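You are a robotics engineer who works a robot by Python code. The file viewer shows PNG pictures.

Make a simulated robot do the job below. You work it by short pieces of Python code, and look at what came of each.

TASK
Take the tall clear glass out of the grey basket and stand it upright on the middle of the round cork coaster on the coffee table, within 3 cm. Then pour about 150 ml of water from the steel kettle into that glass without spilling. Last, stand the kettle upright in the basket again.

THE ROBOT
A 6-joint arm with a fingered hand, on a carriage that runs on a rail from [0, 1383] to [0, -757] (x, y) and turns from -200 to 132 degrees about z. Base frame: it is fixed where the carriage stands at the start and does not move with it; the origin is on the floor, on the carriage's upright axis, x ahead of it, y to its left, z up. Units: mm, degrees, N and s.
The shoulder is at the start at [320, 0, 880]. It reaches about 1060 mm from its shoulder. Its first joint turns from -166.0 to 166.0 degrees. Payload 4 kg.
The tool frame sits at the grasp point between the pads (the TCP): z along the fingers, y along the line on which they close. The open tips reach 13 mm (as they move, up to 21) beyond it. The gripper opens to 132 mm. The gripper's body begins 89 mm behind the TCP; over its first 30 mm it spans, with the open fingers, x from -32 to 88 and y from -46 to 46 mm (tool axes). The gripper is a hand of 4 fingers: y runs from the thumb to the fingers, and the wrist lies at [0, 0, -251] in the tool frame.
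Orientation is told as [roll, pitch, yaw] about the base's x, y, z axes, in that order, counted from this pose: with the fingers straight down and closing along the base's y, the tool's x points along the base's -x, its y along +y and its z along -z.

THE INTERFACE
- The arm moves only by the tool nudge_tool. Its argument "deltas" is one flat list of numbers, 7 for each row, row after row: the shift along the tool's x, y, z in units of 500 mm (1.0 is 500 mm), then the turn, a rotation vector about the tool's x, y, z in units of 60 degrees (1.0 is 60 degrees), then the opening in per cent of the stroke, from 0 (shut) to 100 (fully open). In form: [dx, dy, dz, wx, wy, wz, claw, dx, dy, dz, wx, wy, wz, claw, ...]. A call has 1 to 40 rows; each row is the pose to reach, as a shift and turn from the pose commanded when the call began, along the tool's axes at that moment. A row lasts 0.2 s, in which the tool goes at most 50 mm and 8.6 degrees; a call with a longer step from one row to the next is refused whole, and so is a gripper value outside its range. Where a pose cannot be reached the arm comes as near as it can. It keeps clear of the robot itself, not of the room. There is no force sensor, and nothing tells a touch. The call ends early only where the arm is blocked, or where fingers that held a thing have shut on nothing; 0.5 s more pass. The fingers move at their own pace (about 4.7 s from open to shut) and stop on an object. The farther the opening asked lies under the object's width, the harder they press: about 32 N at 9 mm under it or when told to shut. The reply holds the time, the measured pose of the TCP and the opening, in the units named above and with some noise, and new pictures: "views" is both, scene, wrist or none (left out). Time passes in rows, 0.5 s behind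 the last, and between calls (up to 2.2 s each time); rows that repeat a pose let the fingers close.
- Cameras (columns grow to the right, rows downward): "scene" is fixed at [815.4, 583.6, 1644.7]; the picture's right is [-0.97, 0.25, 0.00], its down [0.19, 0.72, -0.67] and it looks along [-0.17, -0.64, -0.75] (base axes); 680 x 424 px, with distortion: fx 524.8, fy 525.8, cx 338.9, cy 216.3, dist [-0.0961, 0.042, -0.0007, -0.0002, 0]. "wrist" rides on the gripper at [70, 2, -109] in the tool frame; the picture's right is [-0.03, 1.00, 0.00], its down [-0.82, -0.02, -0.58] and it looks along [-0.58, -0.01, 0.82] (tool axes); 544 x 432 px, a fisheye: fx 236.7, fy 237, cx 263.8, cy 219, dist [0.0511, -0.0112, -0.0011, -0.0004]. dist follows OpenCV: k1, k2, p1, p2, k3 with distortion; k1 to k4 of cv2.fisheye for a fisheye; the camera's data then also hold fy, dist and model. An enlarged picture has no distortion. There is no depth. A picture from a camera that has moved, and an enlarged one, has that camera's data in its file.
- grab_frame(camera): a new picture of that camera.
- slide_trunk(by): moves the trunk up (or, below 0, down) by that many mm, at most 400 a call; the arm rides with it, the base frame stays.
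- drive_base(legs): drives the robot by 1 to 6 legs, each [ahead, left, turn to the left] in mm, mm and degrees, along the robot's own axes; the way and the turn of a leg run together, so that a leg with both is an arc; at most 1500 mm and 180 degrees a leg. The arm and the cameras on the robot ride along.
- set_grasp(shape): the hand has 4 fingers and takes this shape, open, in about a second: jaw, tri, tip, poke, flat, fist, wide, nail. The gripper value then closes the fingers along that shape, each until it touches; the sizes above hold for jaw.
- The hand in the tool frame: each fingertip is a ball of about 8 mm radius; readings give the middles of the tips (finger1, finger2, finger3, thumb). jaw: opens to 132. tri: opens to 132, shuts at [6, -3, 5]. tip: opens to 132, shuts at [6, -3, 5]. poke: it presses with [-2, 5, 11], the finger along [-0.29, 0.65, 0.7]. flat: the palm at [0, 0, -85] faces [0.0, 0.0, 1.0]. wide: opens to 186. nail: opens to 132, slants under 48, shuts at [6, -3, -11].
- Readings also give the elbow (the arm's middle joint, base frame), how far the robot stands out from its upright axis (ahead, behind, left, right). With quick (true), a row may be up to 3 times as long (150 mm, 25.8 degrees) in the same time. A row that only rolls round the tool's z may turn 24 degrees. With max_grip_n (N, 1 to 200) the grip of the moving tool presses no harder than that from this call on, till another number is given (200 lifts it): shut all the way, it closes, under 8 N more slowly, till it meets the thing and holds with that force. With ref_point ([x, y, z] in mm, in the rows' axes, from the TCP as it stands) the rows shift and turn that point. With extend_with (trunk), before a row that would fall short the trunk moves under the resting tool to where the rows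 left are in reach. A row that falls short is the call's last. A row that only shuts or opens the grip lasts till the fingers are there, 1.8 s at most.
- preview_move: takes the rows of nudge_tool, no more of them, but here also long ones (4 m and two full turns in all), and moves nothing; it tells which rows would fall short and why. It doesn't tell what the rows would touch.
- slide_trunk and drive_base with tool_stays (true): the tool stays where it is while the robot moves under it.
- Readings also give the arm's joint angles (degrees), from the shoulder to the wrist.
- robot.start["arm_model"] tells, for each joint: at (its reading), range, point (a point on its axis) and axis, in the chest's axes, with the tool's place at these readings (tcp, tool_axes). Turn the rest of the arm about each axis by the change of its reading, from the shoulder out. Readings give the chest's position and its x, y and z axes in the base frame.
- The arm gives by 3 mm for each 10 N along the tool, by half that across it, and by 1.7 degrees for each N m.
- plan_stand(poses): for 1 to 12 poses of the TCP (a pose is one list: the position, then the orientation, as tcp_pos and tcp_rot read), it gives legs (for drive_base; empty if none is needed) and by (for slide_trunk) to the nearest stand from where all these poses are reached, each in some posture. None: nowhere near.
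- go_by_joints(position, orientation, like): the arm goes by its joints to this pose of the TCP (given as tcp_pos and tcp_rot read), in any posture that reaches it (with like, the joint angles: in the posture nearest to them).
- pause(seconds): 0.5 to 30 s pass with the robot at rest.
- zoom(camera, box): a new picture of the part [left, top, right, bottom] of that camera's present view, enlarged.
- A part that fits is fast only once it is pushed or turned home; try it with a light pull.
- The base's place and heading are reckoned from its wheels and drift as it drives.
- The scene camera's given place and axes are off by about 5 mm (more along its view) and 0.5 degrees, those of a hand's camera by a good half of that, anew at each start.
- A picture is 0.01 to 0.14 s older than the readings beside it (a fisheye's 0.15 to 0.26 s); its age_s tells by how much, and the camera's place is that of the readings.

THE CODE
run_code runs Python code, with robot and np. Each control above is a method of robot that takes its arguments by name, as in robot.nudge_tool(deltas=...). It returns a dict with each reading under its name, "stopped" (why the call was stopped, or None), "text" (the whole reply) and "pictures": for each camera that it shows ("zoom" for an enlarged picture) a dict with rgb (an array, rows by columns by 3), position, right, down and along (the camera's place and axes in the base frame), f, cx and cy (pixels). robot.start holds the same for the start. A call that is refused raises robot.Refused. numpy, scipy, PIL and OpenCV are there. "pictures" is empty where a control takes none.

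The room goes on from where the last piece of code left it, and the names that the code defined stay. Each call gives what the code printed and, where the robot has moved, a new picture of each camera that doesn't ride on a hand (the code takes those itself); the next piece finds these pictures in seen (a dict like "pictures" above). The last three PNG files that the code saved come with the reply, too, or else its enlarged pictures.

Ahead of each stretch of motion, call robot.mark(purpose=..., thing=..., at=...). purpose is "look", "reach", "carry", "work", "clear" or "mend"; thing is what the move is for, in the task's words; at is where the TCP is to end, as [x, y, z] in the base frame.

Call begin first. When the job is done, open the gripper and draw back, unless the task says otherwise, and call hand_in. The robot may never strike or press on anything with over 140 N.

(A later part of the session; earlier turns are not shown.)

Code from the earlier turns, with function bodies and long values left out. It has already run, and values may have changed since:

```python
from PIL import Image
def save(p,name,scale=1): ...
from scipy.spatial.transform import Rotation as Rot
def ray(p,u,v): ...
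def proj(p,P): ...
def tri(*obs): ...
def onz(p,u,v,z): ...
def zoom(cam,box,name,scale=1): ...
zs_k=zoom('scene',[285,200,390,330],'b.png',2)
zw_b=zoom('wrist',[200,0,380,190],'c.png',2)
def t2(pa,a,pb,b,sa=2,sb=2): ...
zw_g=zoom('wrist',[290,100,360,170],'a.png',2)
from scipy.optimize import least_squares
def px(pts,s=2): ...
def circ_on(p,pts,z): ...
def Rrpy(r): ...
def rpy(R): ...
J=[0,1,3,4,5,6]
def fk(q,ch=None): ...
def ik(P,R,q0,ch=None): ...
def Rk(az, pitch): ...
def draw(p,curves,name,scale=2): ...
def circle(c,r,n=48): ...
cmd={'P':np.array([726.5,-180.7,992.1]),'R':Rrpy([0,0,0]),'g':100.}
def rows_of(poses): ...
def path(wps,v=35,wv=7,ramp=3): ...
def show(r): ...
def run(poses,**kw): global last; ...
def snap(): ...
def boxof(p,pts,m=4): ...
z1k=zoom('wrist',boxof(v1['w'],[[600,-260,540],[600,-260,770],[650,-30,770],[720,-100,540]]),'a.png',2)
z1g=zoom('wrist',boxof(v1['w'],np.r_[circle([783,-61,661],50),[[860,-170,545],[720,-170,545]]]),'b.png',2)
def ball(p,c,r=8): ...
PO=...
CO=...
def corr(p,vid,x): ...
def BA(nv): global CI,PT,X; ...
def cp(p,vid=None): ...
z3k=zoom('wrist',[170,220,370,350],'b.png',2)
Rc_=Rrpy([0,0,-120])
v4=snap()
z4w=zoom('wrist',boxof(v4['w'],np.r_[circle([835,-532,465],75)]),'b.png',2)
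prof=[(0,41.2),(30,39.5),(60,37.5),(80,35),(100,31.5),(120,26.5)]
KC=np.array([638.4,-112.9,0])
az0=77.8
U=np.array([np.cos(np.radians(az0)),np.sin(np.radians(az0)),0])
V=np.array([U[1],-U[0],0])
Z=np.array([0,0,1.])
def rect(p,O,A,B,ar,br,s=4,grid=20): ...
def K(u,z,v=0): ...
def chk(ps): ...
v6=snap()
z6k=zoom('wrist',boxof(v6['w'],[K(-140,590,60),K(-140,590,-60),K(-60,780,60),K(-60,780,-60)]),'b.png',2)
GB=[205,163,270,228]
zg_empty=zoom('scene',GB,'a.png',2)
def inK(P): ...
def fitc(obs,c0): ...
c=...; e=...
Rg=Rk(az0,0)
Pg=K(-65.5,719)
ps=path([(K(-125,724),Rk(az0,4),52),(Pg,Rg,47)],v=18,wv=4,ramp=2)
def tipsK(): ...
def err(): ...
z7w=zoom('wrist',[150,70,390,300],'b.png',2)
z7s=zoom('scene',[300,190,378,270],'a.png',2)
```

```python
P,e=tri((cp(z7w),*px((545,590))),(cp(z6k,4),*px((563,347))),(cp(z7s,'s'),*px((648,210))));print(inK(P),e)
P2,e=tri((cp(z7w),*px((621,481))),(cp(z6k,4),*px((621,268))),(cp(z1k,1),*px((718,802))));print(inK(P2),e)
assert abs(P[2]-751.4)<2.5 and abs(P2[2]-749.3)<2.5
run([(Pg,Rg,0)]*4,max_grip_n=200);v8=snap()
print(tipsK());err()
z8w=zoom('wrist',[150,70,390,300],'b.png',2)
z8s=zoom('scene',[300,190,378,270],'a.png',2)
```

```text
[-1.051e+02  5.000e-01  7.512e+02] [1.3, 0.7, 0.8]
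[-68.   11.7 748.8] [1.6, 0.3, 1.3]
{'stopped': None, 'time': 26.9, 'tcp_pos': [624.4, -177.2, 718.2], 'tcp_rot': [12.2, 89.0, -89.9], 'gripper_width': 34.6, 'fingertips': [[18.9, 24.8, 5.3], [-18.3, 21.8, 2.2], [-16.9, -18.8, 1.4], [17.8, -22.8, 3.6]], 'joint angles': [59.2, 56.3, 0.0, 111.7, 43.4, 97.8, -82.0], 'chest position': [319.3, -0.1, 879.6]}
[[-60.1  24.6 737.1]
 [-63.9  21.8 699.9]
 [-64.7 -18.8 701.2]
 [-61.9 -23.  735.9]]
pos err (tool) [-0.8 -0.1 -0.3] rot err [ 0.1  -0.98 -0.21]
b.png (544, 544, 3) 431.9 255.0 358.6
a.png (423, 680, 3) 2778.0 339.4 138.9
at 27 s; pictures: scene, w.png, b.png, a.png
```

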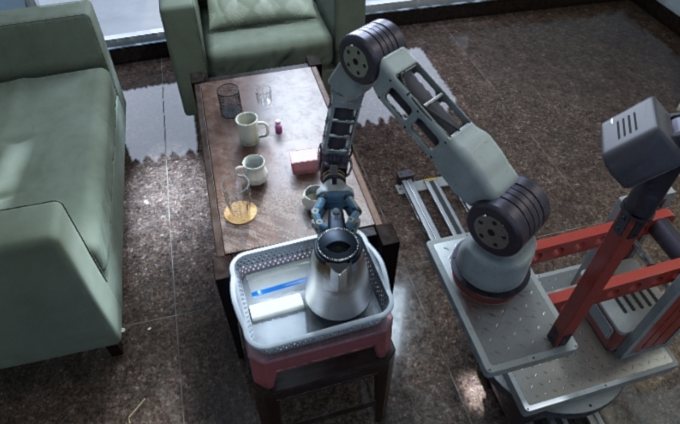

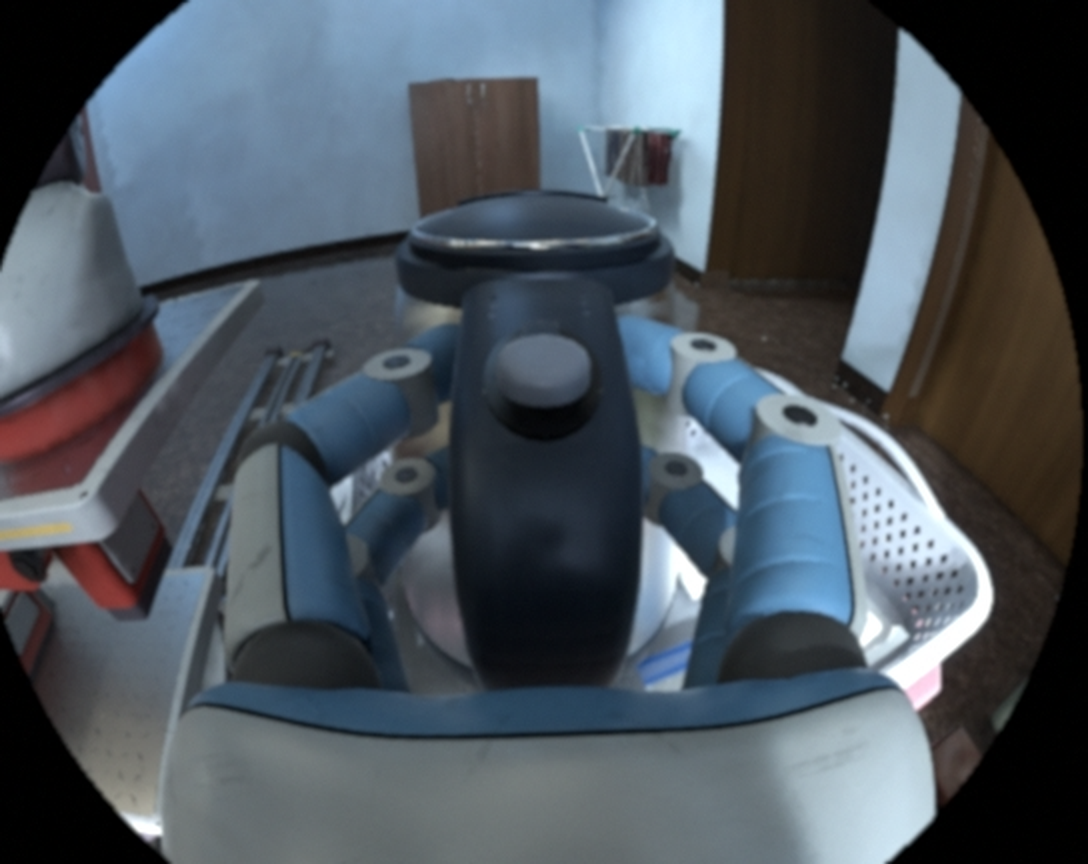

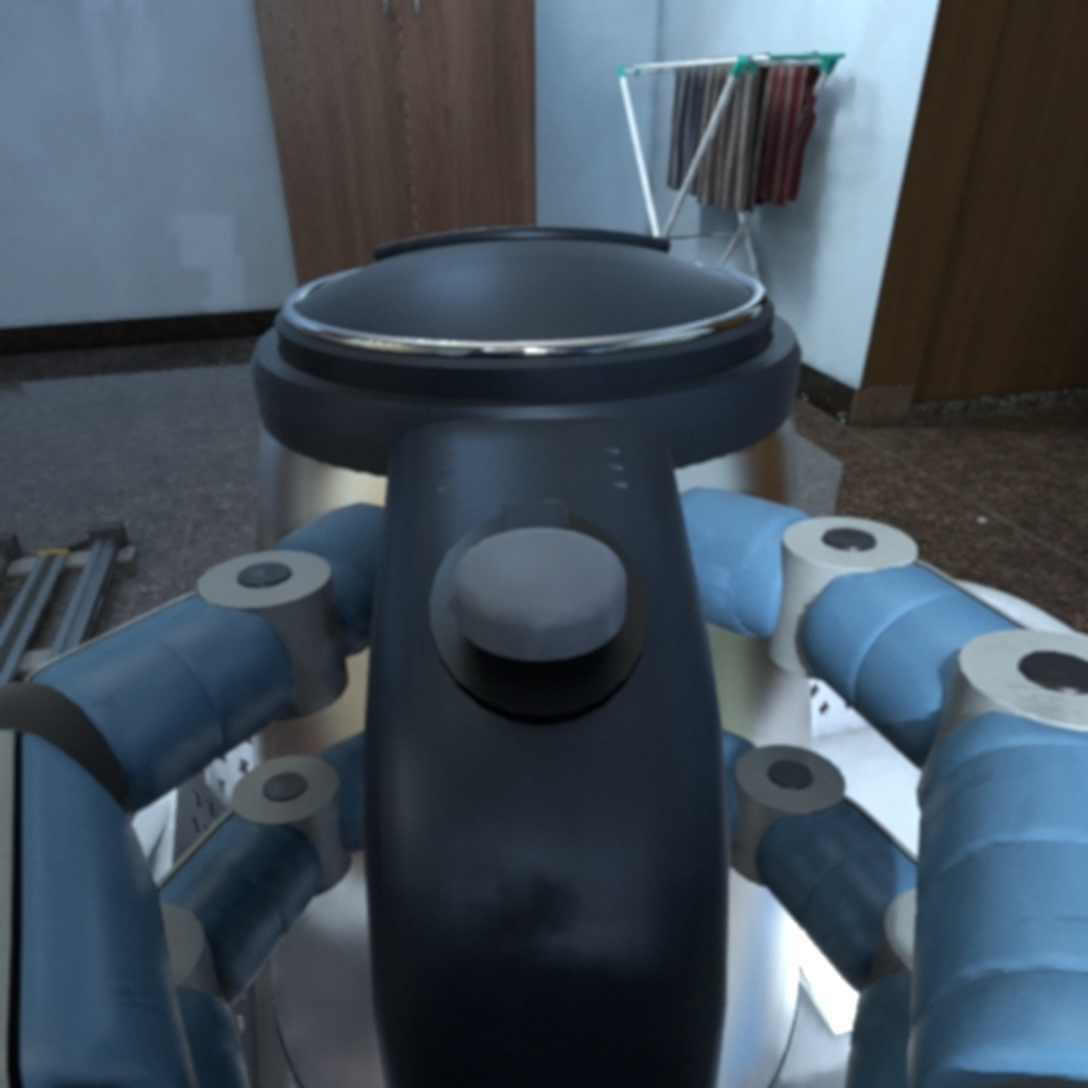

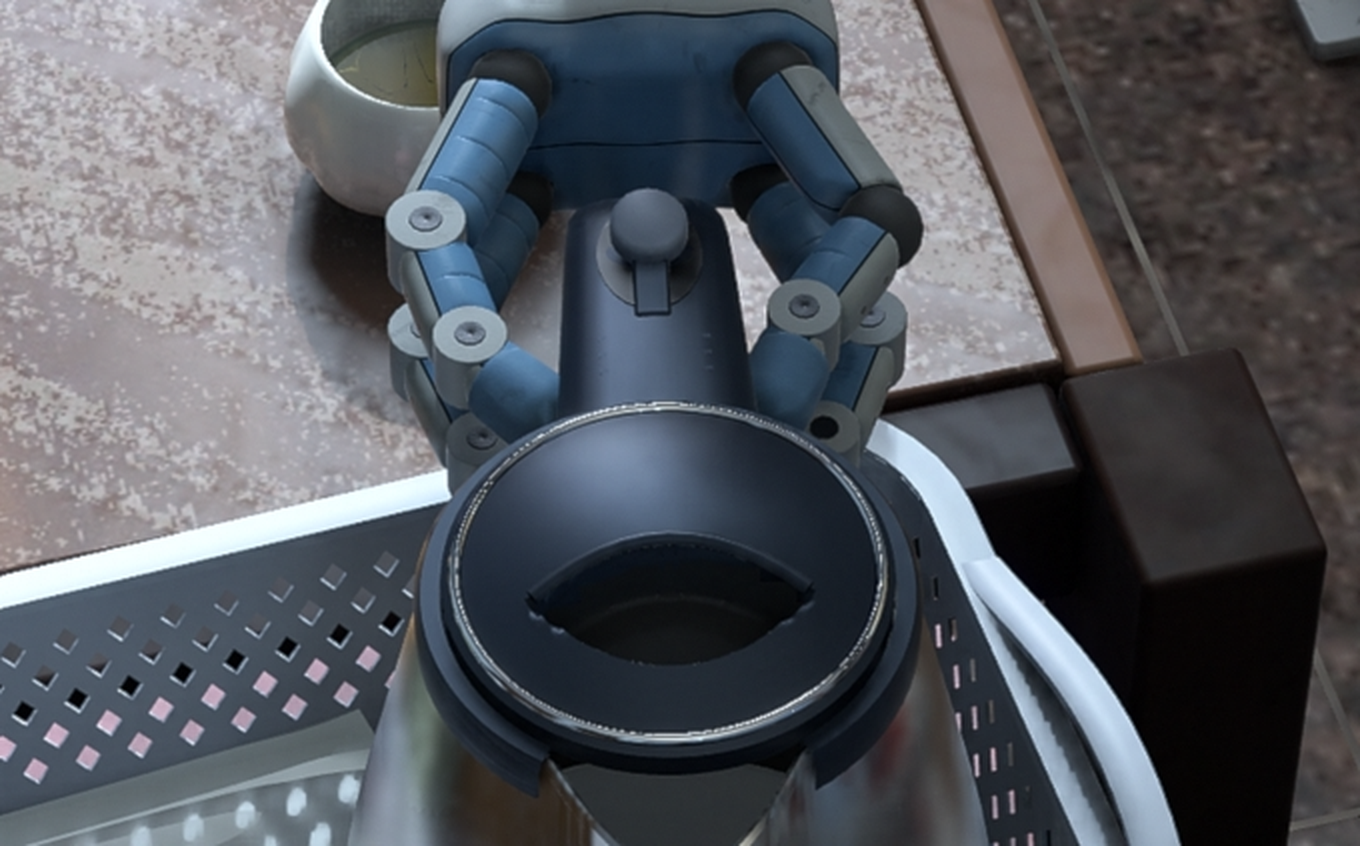

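```python
robot.mark(purpose='carry',thing='steel kettle',at=[680,-590,735])
run(path([(K(-65.5,744),Rk(az0,-1.5),0)],v=7,wv=2,ramp=2));v9=snap()
print(tipsK());err()
z9w=zoom('wrist',[150,70,390,300],'b.png',2)
z9s=zoom('scene',[285,185,390,330],'a.png',2)
```

```text
{'stopped': None, 'time': 28.5, 'tcp_pos': [624.5, -177.1, 744.7], 'tcp_rot': [176.7, 88.6, 74.6], 'gripper_width': 34.1, 'fingertips': [[18.9, 24.8, 5.3], [-18.3, 21.8, 2.2], [-18.7, -19.8, 1.5], [17.8, -22.8, 3.6]], 'joint angles': [59.3, 54.2, 0.0, 112.7, 43.9, 101.0, -81.0], 'chest position': [319.5, -0.0, 879.5]}
[[-60.8  24.7 763.8]
 [-63.   21.8 726.5]
 [-63.8 -19.8 726. ]
 [-62.6 -22.8 762.6]]
pos err (tool) [ 0.7 -0.  -0.2] rot err [ 0.1  -0.1  -0.08]
b.png (544, 544, 3) 431.9 255.0 358.6
a.png (423, 680, 3) 1527.9 344.1 90.9
at 29 s; pictures: scene, w.png, b.png, a.png
```

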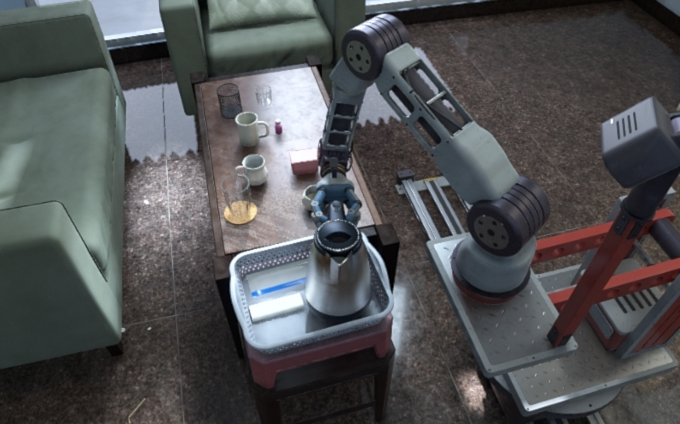

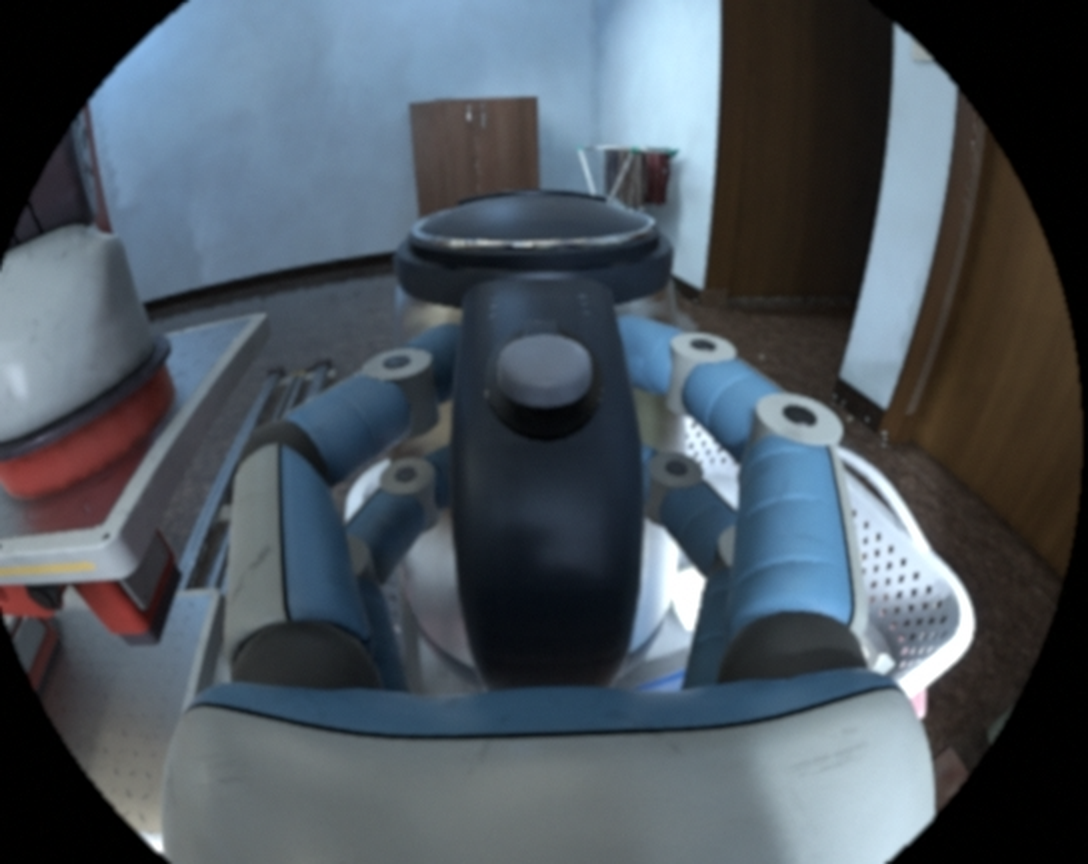

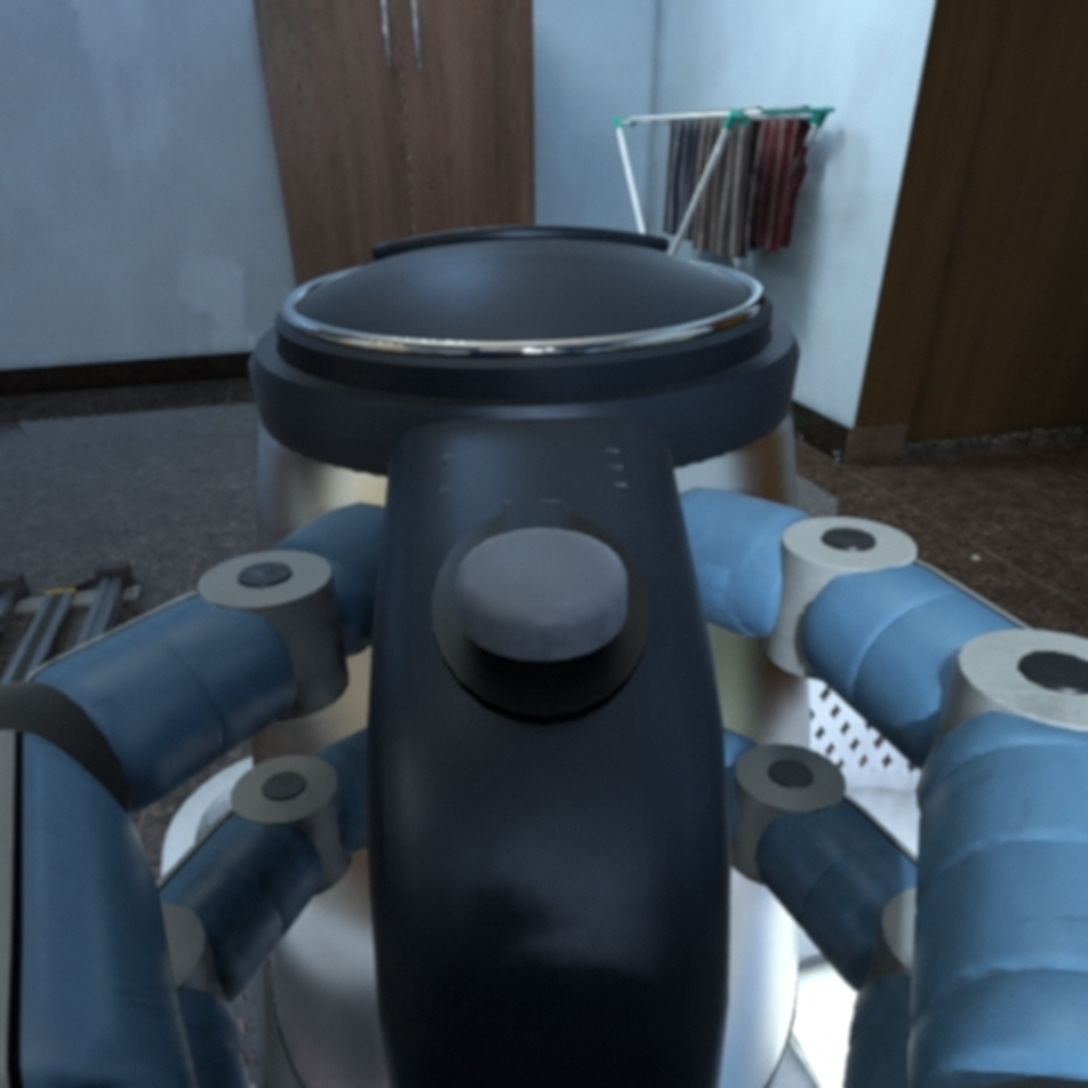

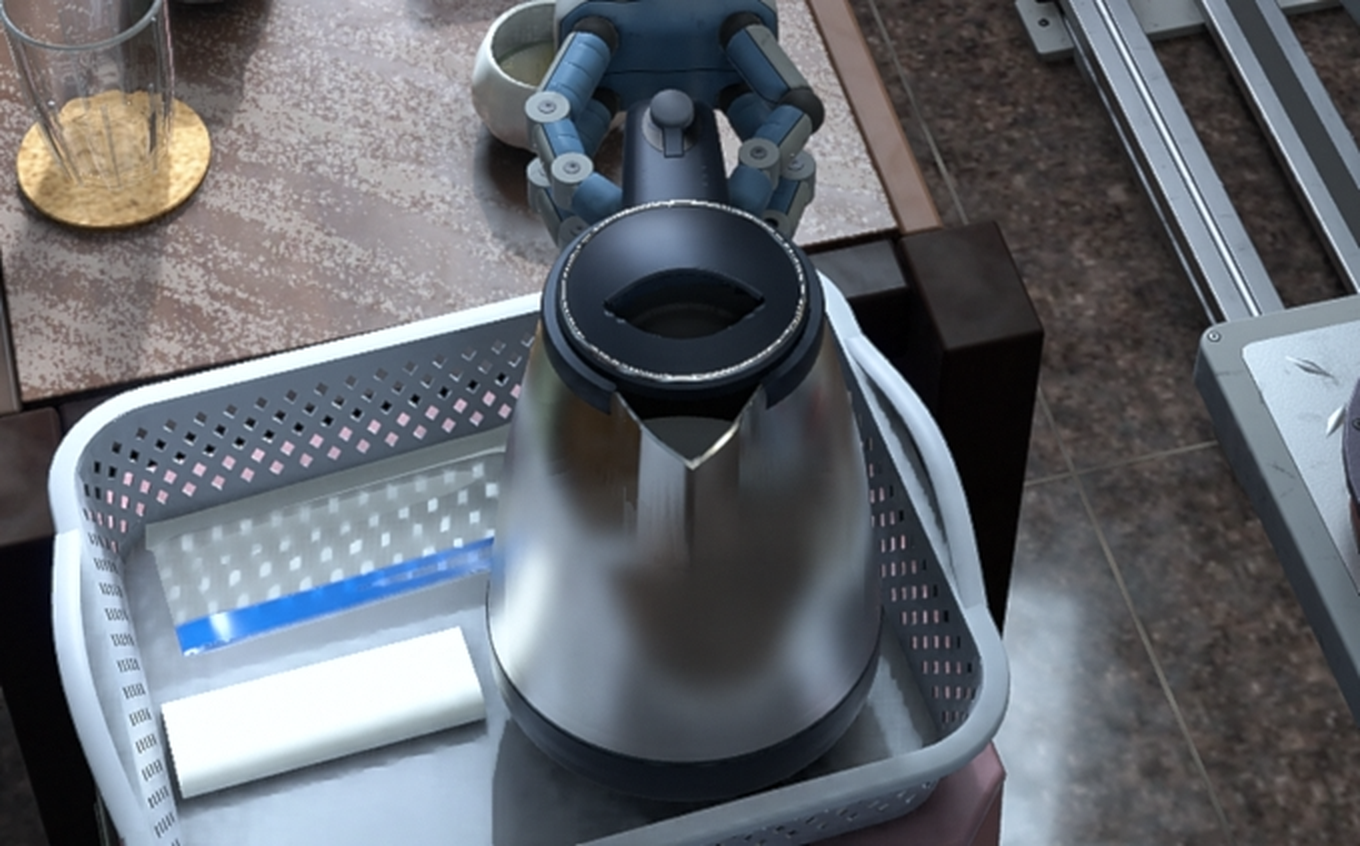

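```python
z9p=zoom('scene',[312,215,365,272],'a.png',2)
a=np.asarray(z9p['rgb']).astype(float)/255
Image.fromarray((255*np.clip(a*2.2,0,1)**.6).astype('uint8')).resize((1360,846),Image.LANCZOS).save('b.png')
# kettle frame (u, -v, z) in the tool frame, from the moment of closing
r8=v8['r'];P8=np.array(r8['tcp_pos']);R8=Rrpy(r8['tcp_rot'])
RK0=np.c_[U,-V,Z];RtK=R8.T@RK0;PtK=R8.T@(KC+2.6*U-P8)
def kpts(pts,P=None,R=None):
    if P is None: P=np.array(last['tcp_pos']);R=Rrpy(last['tcp_rot'])
    return (np.atleast_2d(pts)@RtK.T+PtK)@R.T+P
SP=np.array([78,0,752.2])
def kmodel(): return [(kpts(circle([0,0,573.7],80.9,90)),(0,255,0)),(kpts(circle([0,0,545],77,90)),(255,0,255)),(kpts(circle([0,0,741],52.5)),(0,255,0)),(kpts([SP,[-105,0,751.4]]),(255,0,0))]
draw(cp(z9s,'s'),kmodel(),'c.png')
print('spout in tool',RtK@SP+PtK)
```

```text
a.png (423, 680, 3) 3898.4 342.8 9.5
spout in tool [ 36.49095801   0.48116486 145.80472693]
at 29 s; pictures: a.png, b.png, c.png
```

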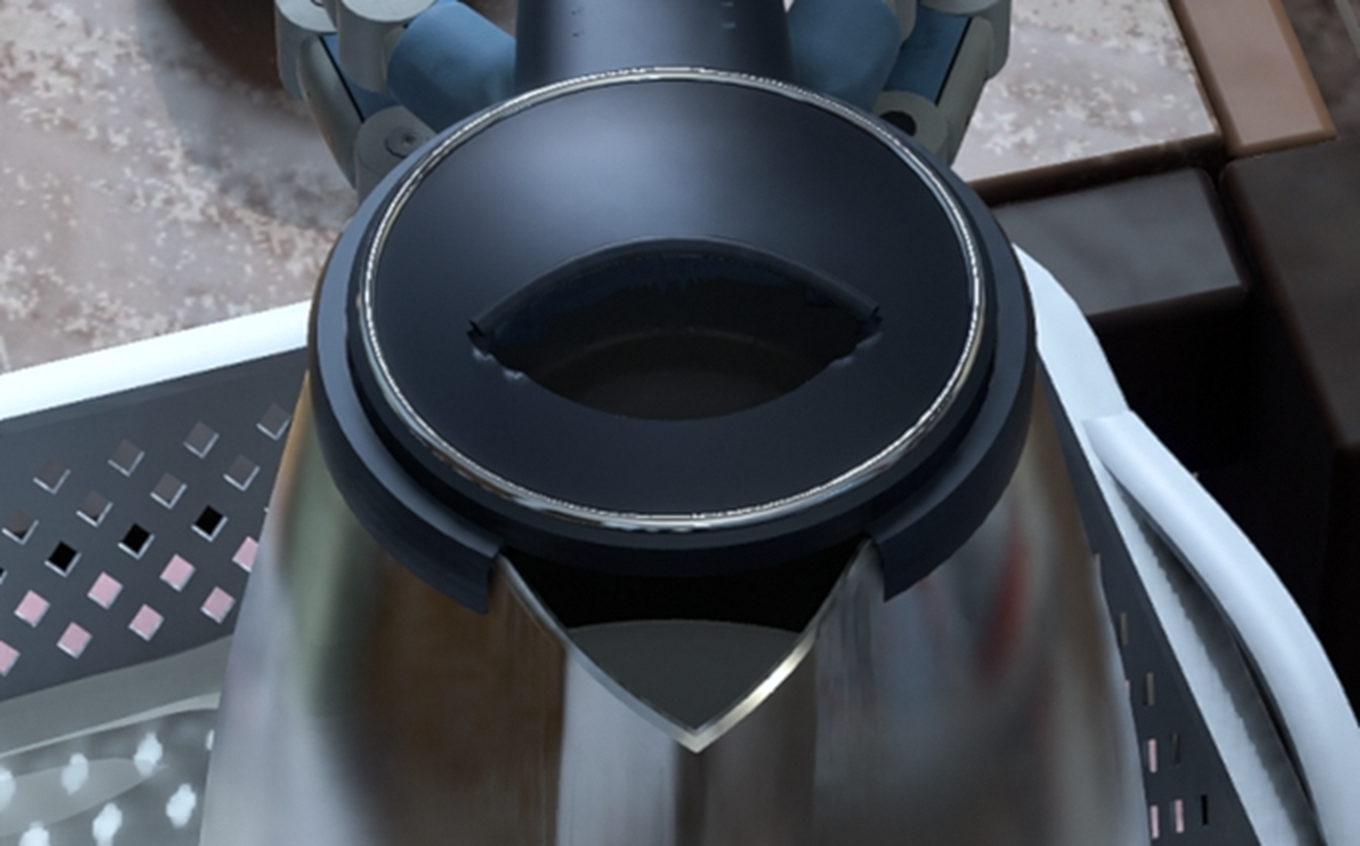

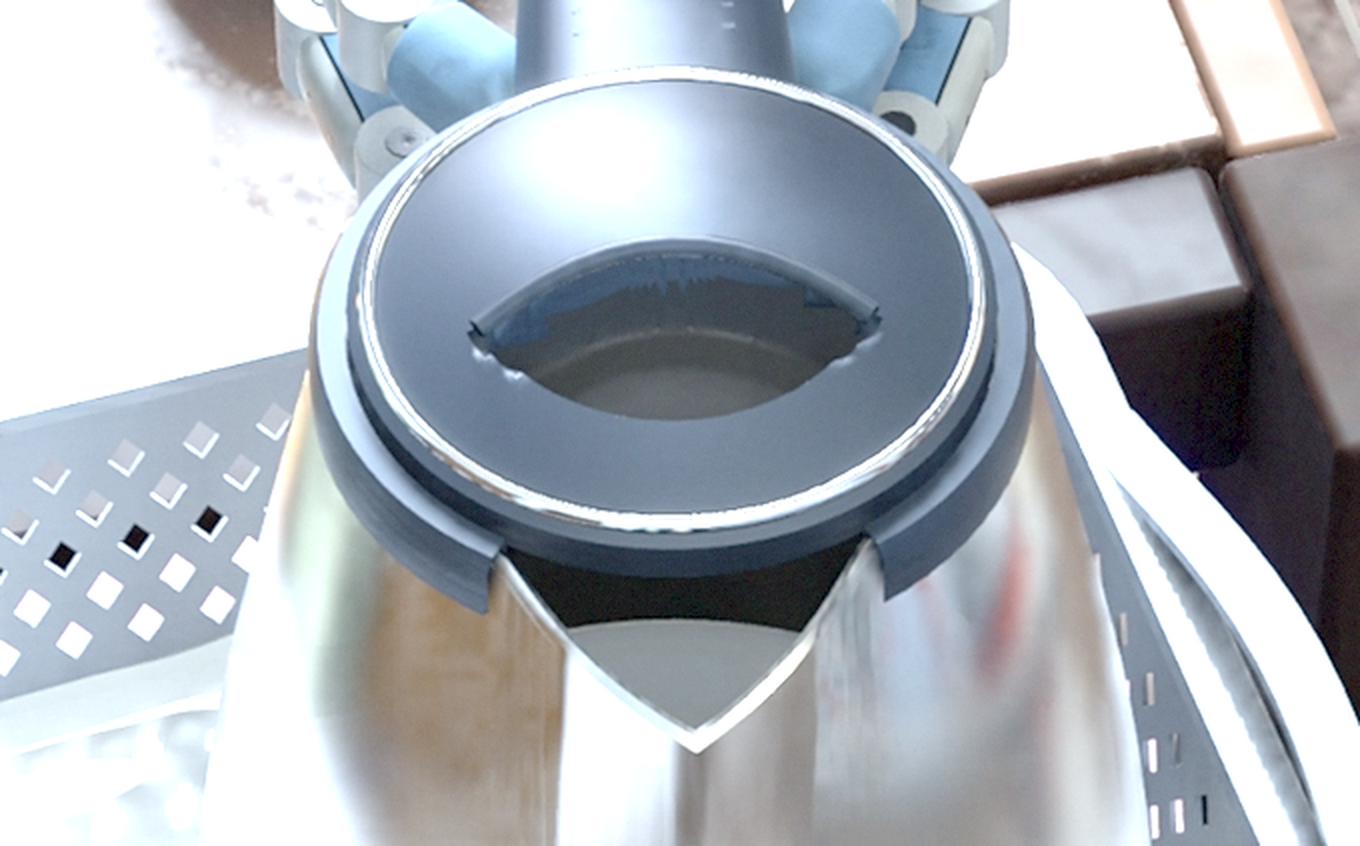

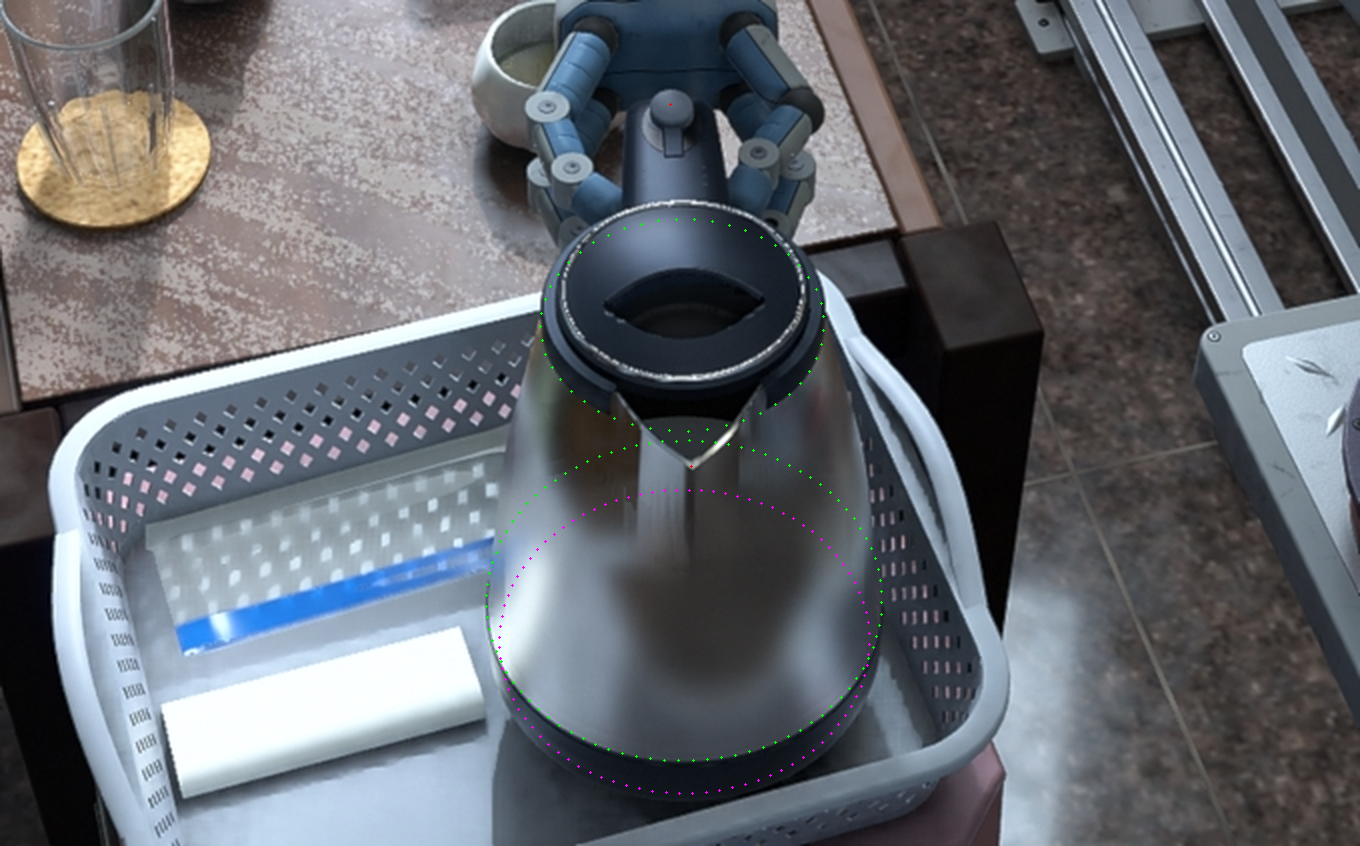

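```python
from scipy.optimize import brentq
def rin(z,wl=2.0): return np.interp(z,[545,573.7,741,752],[77,80.9,51,49.5])-wl
P=np.array(last['tcp_pos']);R=Rrpy(last['tcp_rot'])
for uv in [(580,628),(675,618),(790,630)]:
    o,d=ray(cp(z9p,'s'),*px(uv));o=RtK.T@(R.T@(o-P)-PtK);d=RtK.T@R.T@d
    t0=(680-o[2])/d[2];t=brentq(lambda t:np.hypot(*(o+t*d)[:2])-rin((o+t*d)[2]),t0,t0+200);print((o+t*d).round(1))
gx,gy,gz=np.meshgrid(np.arange(-80,81,2.),np.arange(-80,81,2.),np.arange(546,752,2.),indexing='ij')
body=np.hypot(gx,gy)<rin(gz)
tipu=np.interp(gz,[620,752],[71,77]);spt=(gz>620)&(gx>0)&(np.abs(gy)<(tipu-gx)*0.72)&(np.abs(gy)<24)
def cap(th,zf,withspout=True,lip=(77,752)):
    m=((body|spt) if withspout else body)&(gz>zf);a=np.radians(th)
    return (m&(-(gx-lip[0])*np.sin(a)+(gz-lip[1])*np.cos(a)<0)).sum()*8/1000
for zf in (550,562,574):
    print(zf,'fill',(body&(gz>zf)&(gz<596)).sum()*8/1000,[(t,round(cap(t,zf))) for t in range(50,92,5)])
    print('   lip at body',[(t,round(cap(t,zf,False,(48,752)))) for t in range(50,102,5)])
hs=np.array([120-h for h,r in prof])[::-1];rs=np.array([r for h,r in prof])[::-1]
def gvol(h,hb=8,wl=2.5):
    x=np.linspace(hb,h,200);return np.trapezoid(np.pi*(np.interp(x,hs,rs)-wl)**2,x)/1000 if hasattr(np,'trapezoid') else np.trapz(np.pi*(np.interp(x,hs,rs)-wl)**2,x)/1000
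for hb in (4,8,12,16): print(hb,[(h,round(gvol(h,hb))) for h in (30,40,50,55,60,65,70,120)])
rim_e=px([(461,295),(480,235),(550,170),(670,141),(770,160),(820,205),(838,255),(810,328),(735,383),(635,404),(540,389),(480,345)])
print(circ_on(cp(zg_empty,'s'),rim_e,586))
# inner floor of the glass as seen through its mouth
for p,vid,c,zb,pts in [(z1g,1,CI['rim'][:2],544.8,[(400,610),(415,660),(445,708),(495,722),(540,730),(590,708),(630,665),(642,620)]),(zw_g,0,CI['rim'][:2],544.8,[(290,628),(345,645),(420,625),(470,592),(505,540),(523,470)])]:
    for hb in (4,8,12,16,20): print(hb,circ_on(cp(p,vid),px(pts),zb+hb),c.round(1))
r4=v4['r']
for hb in (4,8,12,16,20): print(hb,circ_on(cp(z4w,3),px([(385,810),(405,845),(437,893),(500,918),(570,931),(635,912),(695,880),(722,835),(745,803),(730,690),(412,700)]),r4['tcp_pos'][2]-100+hb),r4['tcp_pos'])
```

```text
[-74.  -12.2 595.8]
[-74.7   3.6 596.6]
[-71.4  22.4 596.4]
550 fill 823.664 [(50, 1720), (55, 1431), (60, 1123), (65, 838), (70, 581), (75, 363), (80, 185), (85, 57), (90, 0)]
   lip at body [(50, 2125), (55, 1955), (60, 1712), (65, 1434), (70, 1161), (75, 896), (80, 651), (85, 429), (90, 251), (95, 79), (100, 0)]
562 fill 602.144 [(50, 1498), (55, 1223), (60, 949), (65, 702), (70, 481), (75, 297), (80, 148), (85, 44), (90, 0)]
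   lip at body [(50, 1904), (55, 1734), (60, 1498), (65, 1249), (70, 1008), (75, 778), (80, 566), (85, 374), (90, 221), (95, 71), (100, 0)]
574 fill 371.376 [(50, 1269), (55, 1019), (60, 781), (65, 571), (70, 386), (75, 233), (80, 112), (85, 30), (90, 0)]
   lip at body [(50, 1673), (55, 1503), (60, 1286), (65, 1066), (70, 858), (75, 661), (80, 479), (85, 317), (90, 188), (95, 61), (100, 0)]
4 [(30, 65), (40, 96), (50, 131), (55, 149), (60, 168), (65, 187), (70, 207), (120, 425)]
8 [(30, 57), (40, 88), (50, 122), (55, 141), (60, 160), (65, 179), (70, 199), (120, 417)]
12 [(30, 48), (40, 79), (50, 114), (55, 132), (60, 151), (65, 170), (70, 190), (120, 408)]
16 [(30, 38), (40, 70), (50, 104), (55, 122), (60, 141), (65, 161), (70, 181), (120, 399)]
(array([ 834.6, -536.5]), np.float64(41.6), np.float64(0.29))
4 (array([781.6, -61.6]), np.float64(26.6), np.float64(0.76)) [783.1 -62.9]
8 (array([782.4, -62. ]), np.float64(26.4), np.float64(0.74)) [783.1 -62.9]
12 (array([783.1, -62.5]), np.float64(26.0), np.float64(0.74)) [783.1 -62.9]
16 (array([783.9, -63. ]), np.float64(25.7), np.float64(0.73)) [783.1 -62.9]
20 (array([784.7, -63.5]), np.float64(25.4), np.float64(0.71)) [783.1 -62.9]
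4 (array([784.3, -61.7]), np.float64(26.4), np.float64(0.19)) [783.1 -62.9]
8 (array([783.3, -62.6]), np.float64(26.3), np.float64(0.2)) [783.1 -62.9]
12 (array([782.5, -63.4]), np.float64(26.0), np.float64(0.21)) [783.1 -62.9]
16 (array([781.5, -64.3]), np.float64(25.9), np.float64(0.2)) [783.1 -62.9]
20 (array([780.6, -65.2]), np.float64(25.6), np.float64(0.22)) [783.1 -62.9]
4 (array([ 832.9, -536.2]), np.float64(26.5), np.float64(0.99)) [836.3, -531.9, 600.1]
8 (array([ 833.6, -534.9]), np.float64(25.9), np.float64(0.98)) [836.3, -531.9, 600.1]
12 (array([ 834.4, -533.7]), np.float64(25.4), np.float64(0.97)) [836.3, -531.9, 600.1]
16 (array([ 835.1, -532.4]), np.float64(24.9), np.float64(0.95)) [836.3, -531.9, 600.1]
20 (array([ 835.9, -531.2]), np.float64(24.4), np.float64(0.93)) [836.3, -531.9, 600.1]
at 29 s; pictures: none, as the robot has not moved
```

```python
G=np.array([834.7,-536.6,466.3]);AZ=20
A=np.array([np.cos(np.radians(AZ)),np.sin(np.radians(AZ)),0])
def kpose(pt,az,th,ref=SP):
    RK=Rot.from_euler('ZY',[az,th],degrees=True).as_matrix();R=RK@RtK.T
    return (np.array(pt,float)-R@(RtK@np.array(ref,float)+PtK),R,0)
BC=[0,0,545]
ksurf=np.vstack([circle([0,0,z],rin(z,0)+(2 if z>735 else 0),48) for z in np.arange(545,760,7)]+[circle([0,0,545],r,24) for r in(20,40,60)]+[np.array([[np.interp(z,[620,752],[73,78]),0,z] for z in np.arange(620,753,3)])]+[np.array([[u,v,z] for u,z in[(-141,700),(-135,660),(-122,620),(-105,590),(-85,565)] for v in(-15,15)])])
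hsurf=np.array([[x,y,z] for x in(-62,40) for y in(-50,50) for z in(-90,-140,-200,-251,-310)])
obst={'glass':(G[:2],42,586.5),'mug':([767,-672],45,539),'bowl':([605,-522],44,505),'box':([603,-705],60,505),'mug2':([745,-880],60,570)}
def clear(ps):
    out={}
    for P,R,g in ps:
        Q=np.vstack([kpts(ksurf,P,R),hsurf@R.T+P])
        for k,(c,r,zt) in obst.items():
            d=np.hypot(np.maximum(np.linalg.norm(Q[:,:2]-c,axis=1)-r,0),np.maximum(Q[:,2]-zt,0)).min();out.setdefault(k,[]).append(d)
        out.setdefault('table',[]).append(Q[:,2].min()-461)
        q=np.abs(Q[:,:2]-[712,-130])-[183-55,146-55];sd=np.linalg.norm(np.maximum(q,0),axis=1)+np.minimum(q.max(1),0)-55
        out.setdefault('basket',[]).append(np.hypot(np.maximum(np.abs(sd+7)-7,0),np.maximum(Q[:,2]-610,0)).min())
    print({k:(round(min(v),1),int(np.argmin(v))) for k,v in out.items()});return out
def pourpose(th,h=None,back=8):
    h=np.interp(th,[50,58,65,75,90],[50,31,25,21,20]) if h is None else h
    return kpose(G+[0,0,120+h]-back*A,AZ,th)
psA=path([kpose([639,-113,628],az0,0,BC),kpose([662,-280,658],58,0,BC),kpose([692,-470,620],32,8,BC),pourpose(34,135,22),pourpose(56,40)],v=30,wv=4.2,ramp=4)
print(len(psA));o=chk(psA);c=clear(psA);print(np.round(c['basket']),np.round(c['glass']));print(robot.preview_move(deltas=rows_of(psA))['text'])
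print([onz(cp(zw_b,0),*px(uv),607) for uv in [(150,350),(826,300),(250,960),(730,950),(300,210),(680,165),(380,1035),(600,1015),(500,137),(480,215),(185,370),(800,330)]])
```

```text
31
min [ 59.  44.  74.  39.  59. -81.   0.] max [ 79.  54. 115.  68. 109. -18.   0.] step [2.7 3.5 3.5 3.5 3.6 3.1 0. ]
{'glass': (np.float64(15.9), 30), 'mug': (np.float64(26.7), 30), 'bowl': (np.float64(20.4), 30), 'box': (np.float64(36.0), 30), 'mug2': (np.float64(149.3), 26), 'table': (np.float64(50.3), 30), 'basket': (np.float64(16.2), 0)}
[ 16.  17.  19.  27.  38.  45.  41.  45.  47.  48.  43.  37.  37.  54.
  78. 102. 124. 146. 170. 193. 213. 230. 241. 246. 249. 251. 251. 248.
 245. 241. 238.] [212. 218. 229. 247. 266. 276. 278. 255. 229. 202. 176. 150. 124.  99.
  76.  57.  44.  39.  39.  42.  50.  58.  63.  63.  59.  52.  42.  32.
  24.  19.  16.]
every row is in reach
fingertips at the last pose, as now bent (base frame): [[749.0, -594.0, 735.0], [718.0, -601.0, 717.0], [704.0, -563.0, 717.0], [732.0, -549.0, 735.0]]
[array([ 567.5, -277.9,  607. ]), array([560.2,   3.2, 607. ]), array([ 831.2, -267.2,  607. ]), array([833.1,  18.8, 607. ]), array([ 529.4, -211.2,  607. ]), array([521.6, -63.2, 607. ]), array([ 881.7, -191. ,  607. ]), array([872.2, -53.8, 607. ]), array([ 512.6, -133.2,  607. ]), array([ 532.7, -140.1,  607. ]), array([ 574.1, -264.1,  607. ]), array([568.8,  -5.3, 607. ])]
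at 29 s; pictures: scene
```

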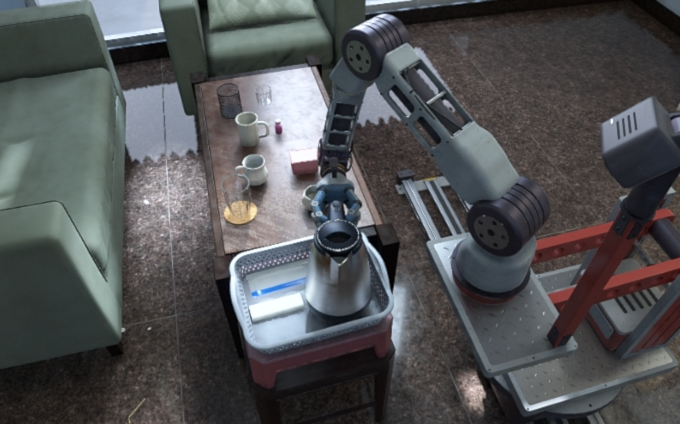

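```python
psA=path([kpose([639,-113,628],az0,0,BC),kpose([662,-280,658],58,0,BC),kpose([690,-470,625],32,8,BC),pourpose(32,148,24),pourpose(50,58,10)],v=30,wv=4.2,ramp=4)
print(len(psA));o=chk(psA);c=clear(psA)
assert min(min(v) for v in c.values())>12
robot.mark(purpose='carry',thing='steel kettle',at=[float(x) for x in psA[-1][0]])
run(psA);v10=snap();err()
def kstate():
    R=Rrpy(last['tcp_rot'])@RtK;print('tilt',np.degrees(np.arccos(R[2,2])).round(2),'spout-G',(kpts(SP)[0]-G).round(1))
kstate()
z10=zoom('scene',[195,110,345,235],'a.png',2);draw(cp(z10,'s'),kmodel(),'a.png')
z10g=zoom('scene',GB,'b.png',2)
```

```text
29
min [ 59.  44.  74.  44.  62. -81.   0.] max [ 79.  54. 115.  68. 109. -24.   0.] step [2.7 3.4 3.6 3.2 3.8 3.3 0. ]
{'glass': (np.float64(26.0), 28), 'mug': (np.float64(23.9), 28), 'bowl': (np.float64(22.1), 28), 'box': (np.float64(41.3), 28), 'mug2': (np.float64(150.5), 25), 'table': (np.float64(50.9), 28), 'basket': (np.float64(16.2), 0)}
{'stopped': None, 'time': 34.8, 'tcp_pos': [712.6, -582.1, 735.7], 'tcp_rot': [-0.6, 39.2, -160.3], 'gripper_width': 29.8, 'fingertips': [[18.1, 24.9, 3.4], [-18.1, 0.8, -5.4], [-18.0, -8.0, 0.0], [17.7, -22.4, 4.4]], 'joint angles': [69.1, 50.7, 0.0, 75.1, 45.3, 62.9, -23.6], 'chest position': [319.5, -0.2, 879.5]}
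pos err (tool) [ 0.6  1.1 -0.9] rot err [0.31 0.18 0.44]
tilt 49.83 spout-G [ -9.1  -3.9 179.5]
a.png (423, 680, 3) 1762.8 573.9 359.9
b.png (423, 680, 3) 3400.2 1000.4 346.9
at 36 s; pictures: scene, w.png, a.png, b.png
```

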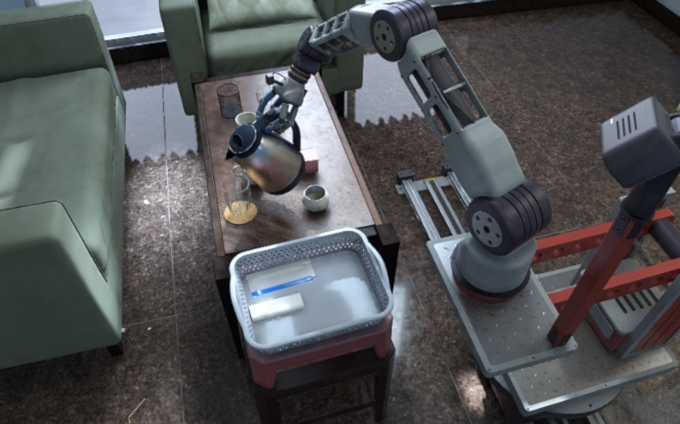

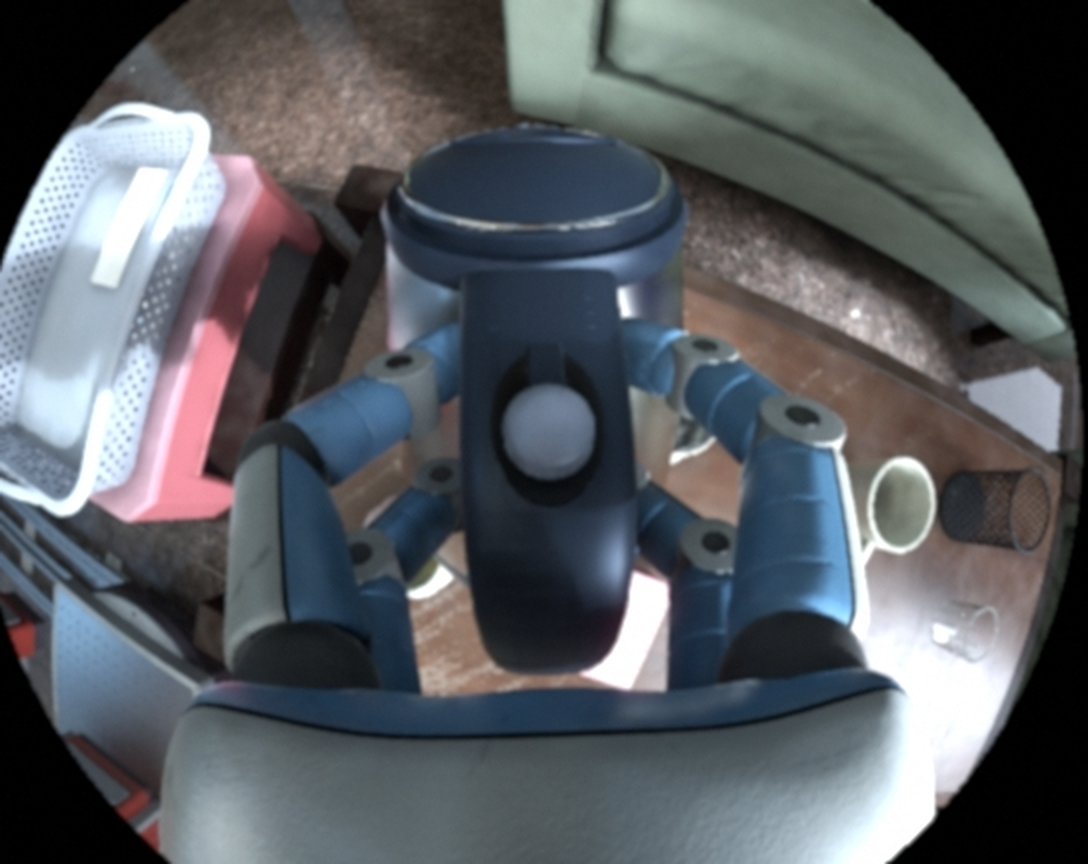

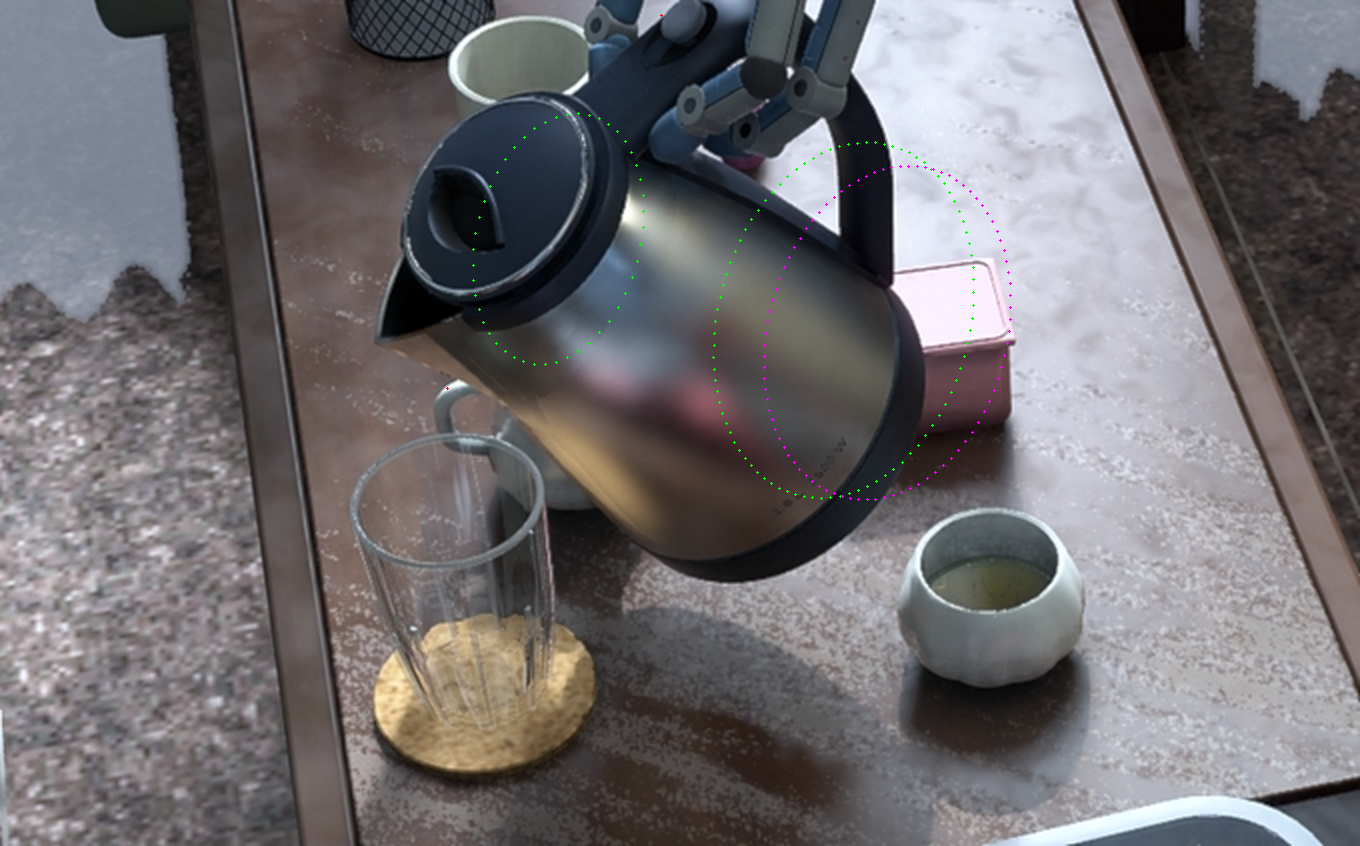

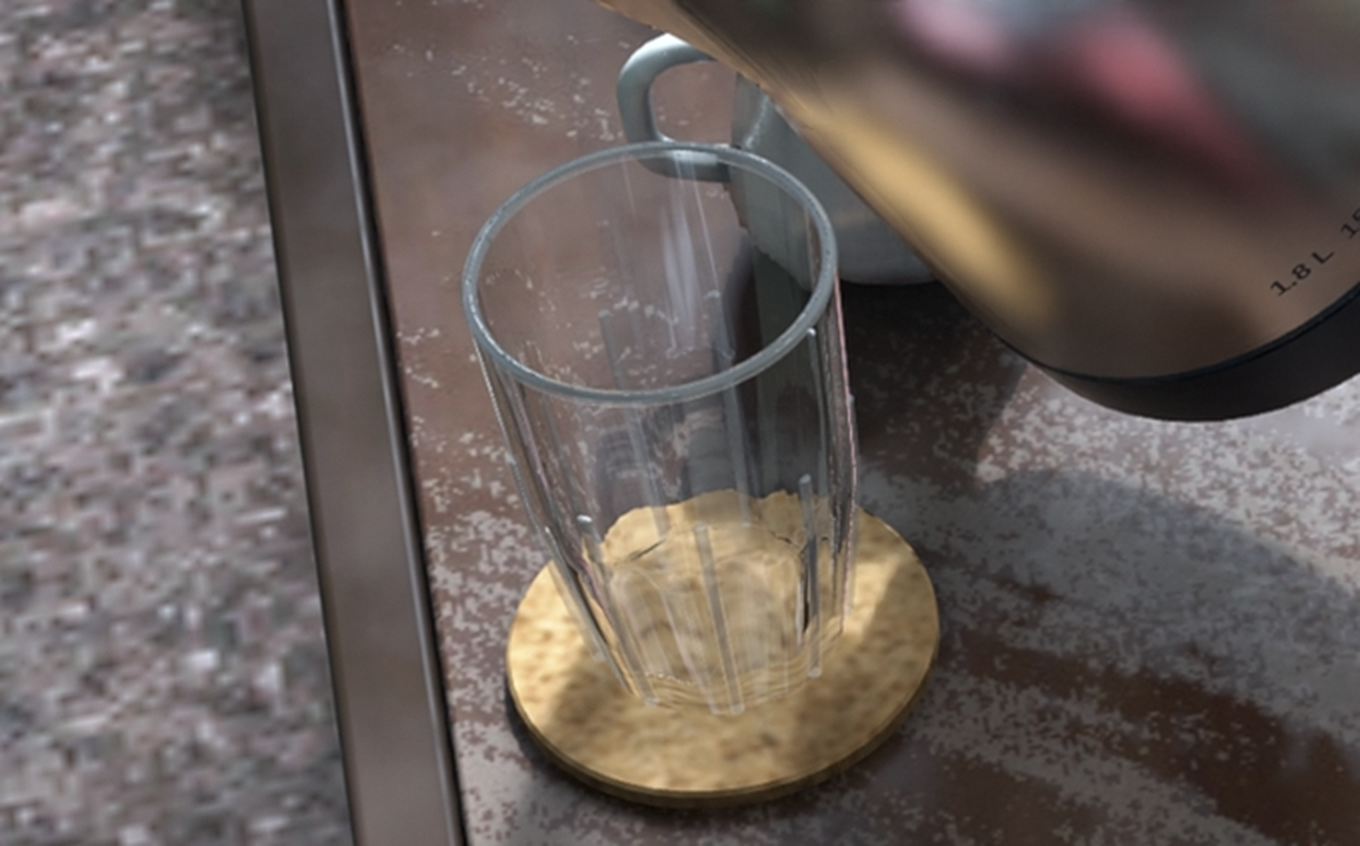

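```python
z10w=zoom('wrist',[170,50,370,270],'a.png',2)
z10h=zoom('scene',[225,90,315,170],'b.png',2)
z10m=zoom('scene',[225,145,310,205],'c.png',2)
```

```text
a.png (544, 544, 3) 478.5 253.7 432.9
b.png (423, 680, 3) 2745.4 703.2 665.1
c.png (423, 680, 3) 3686.8 844.0 502.5
at 36 s; pictures: a.png, b.png, c.png
```

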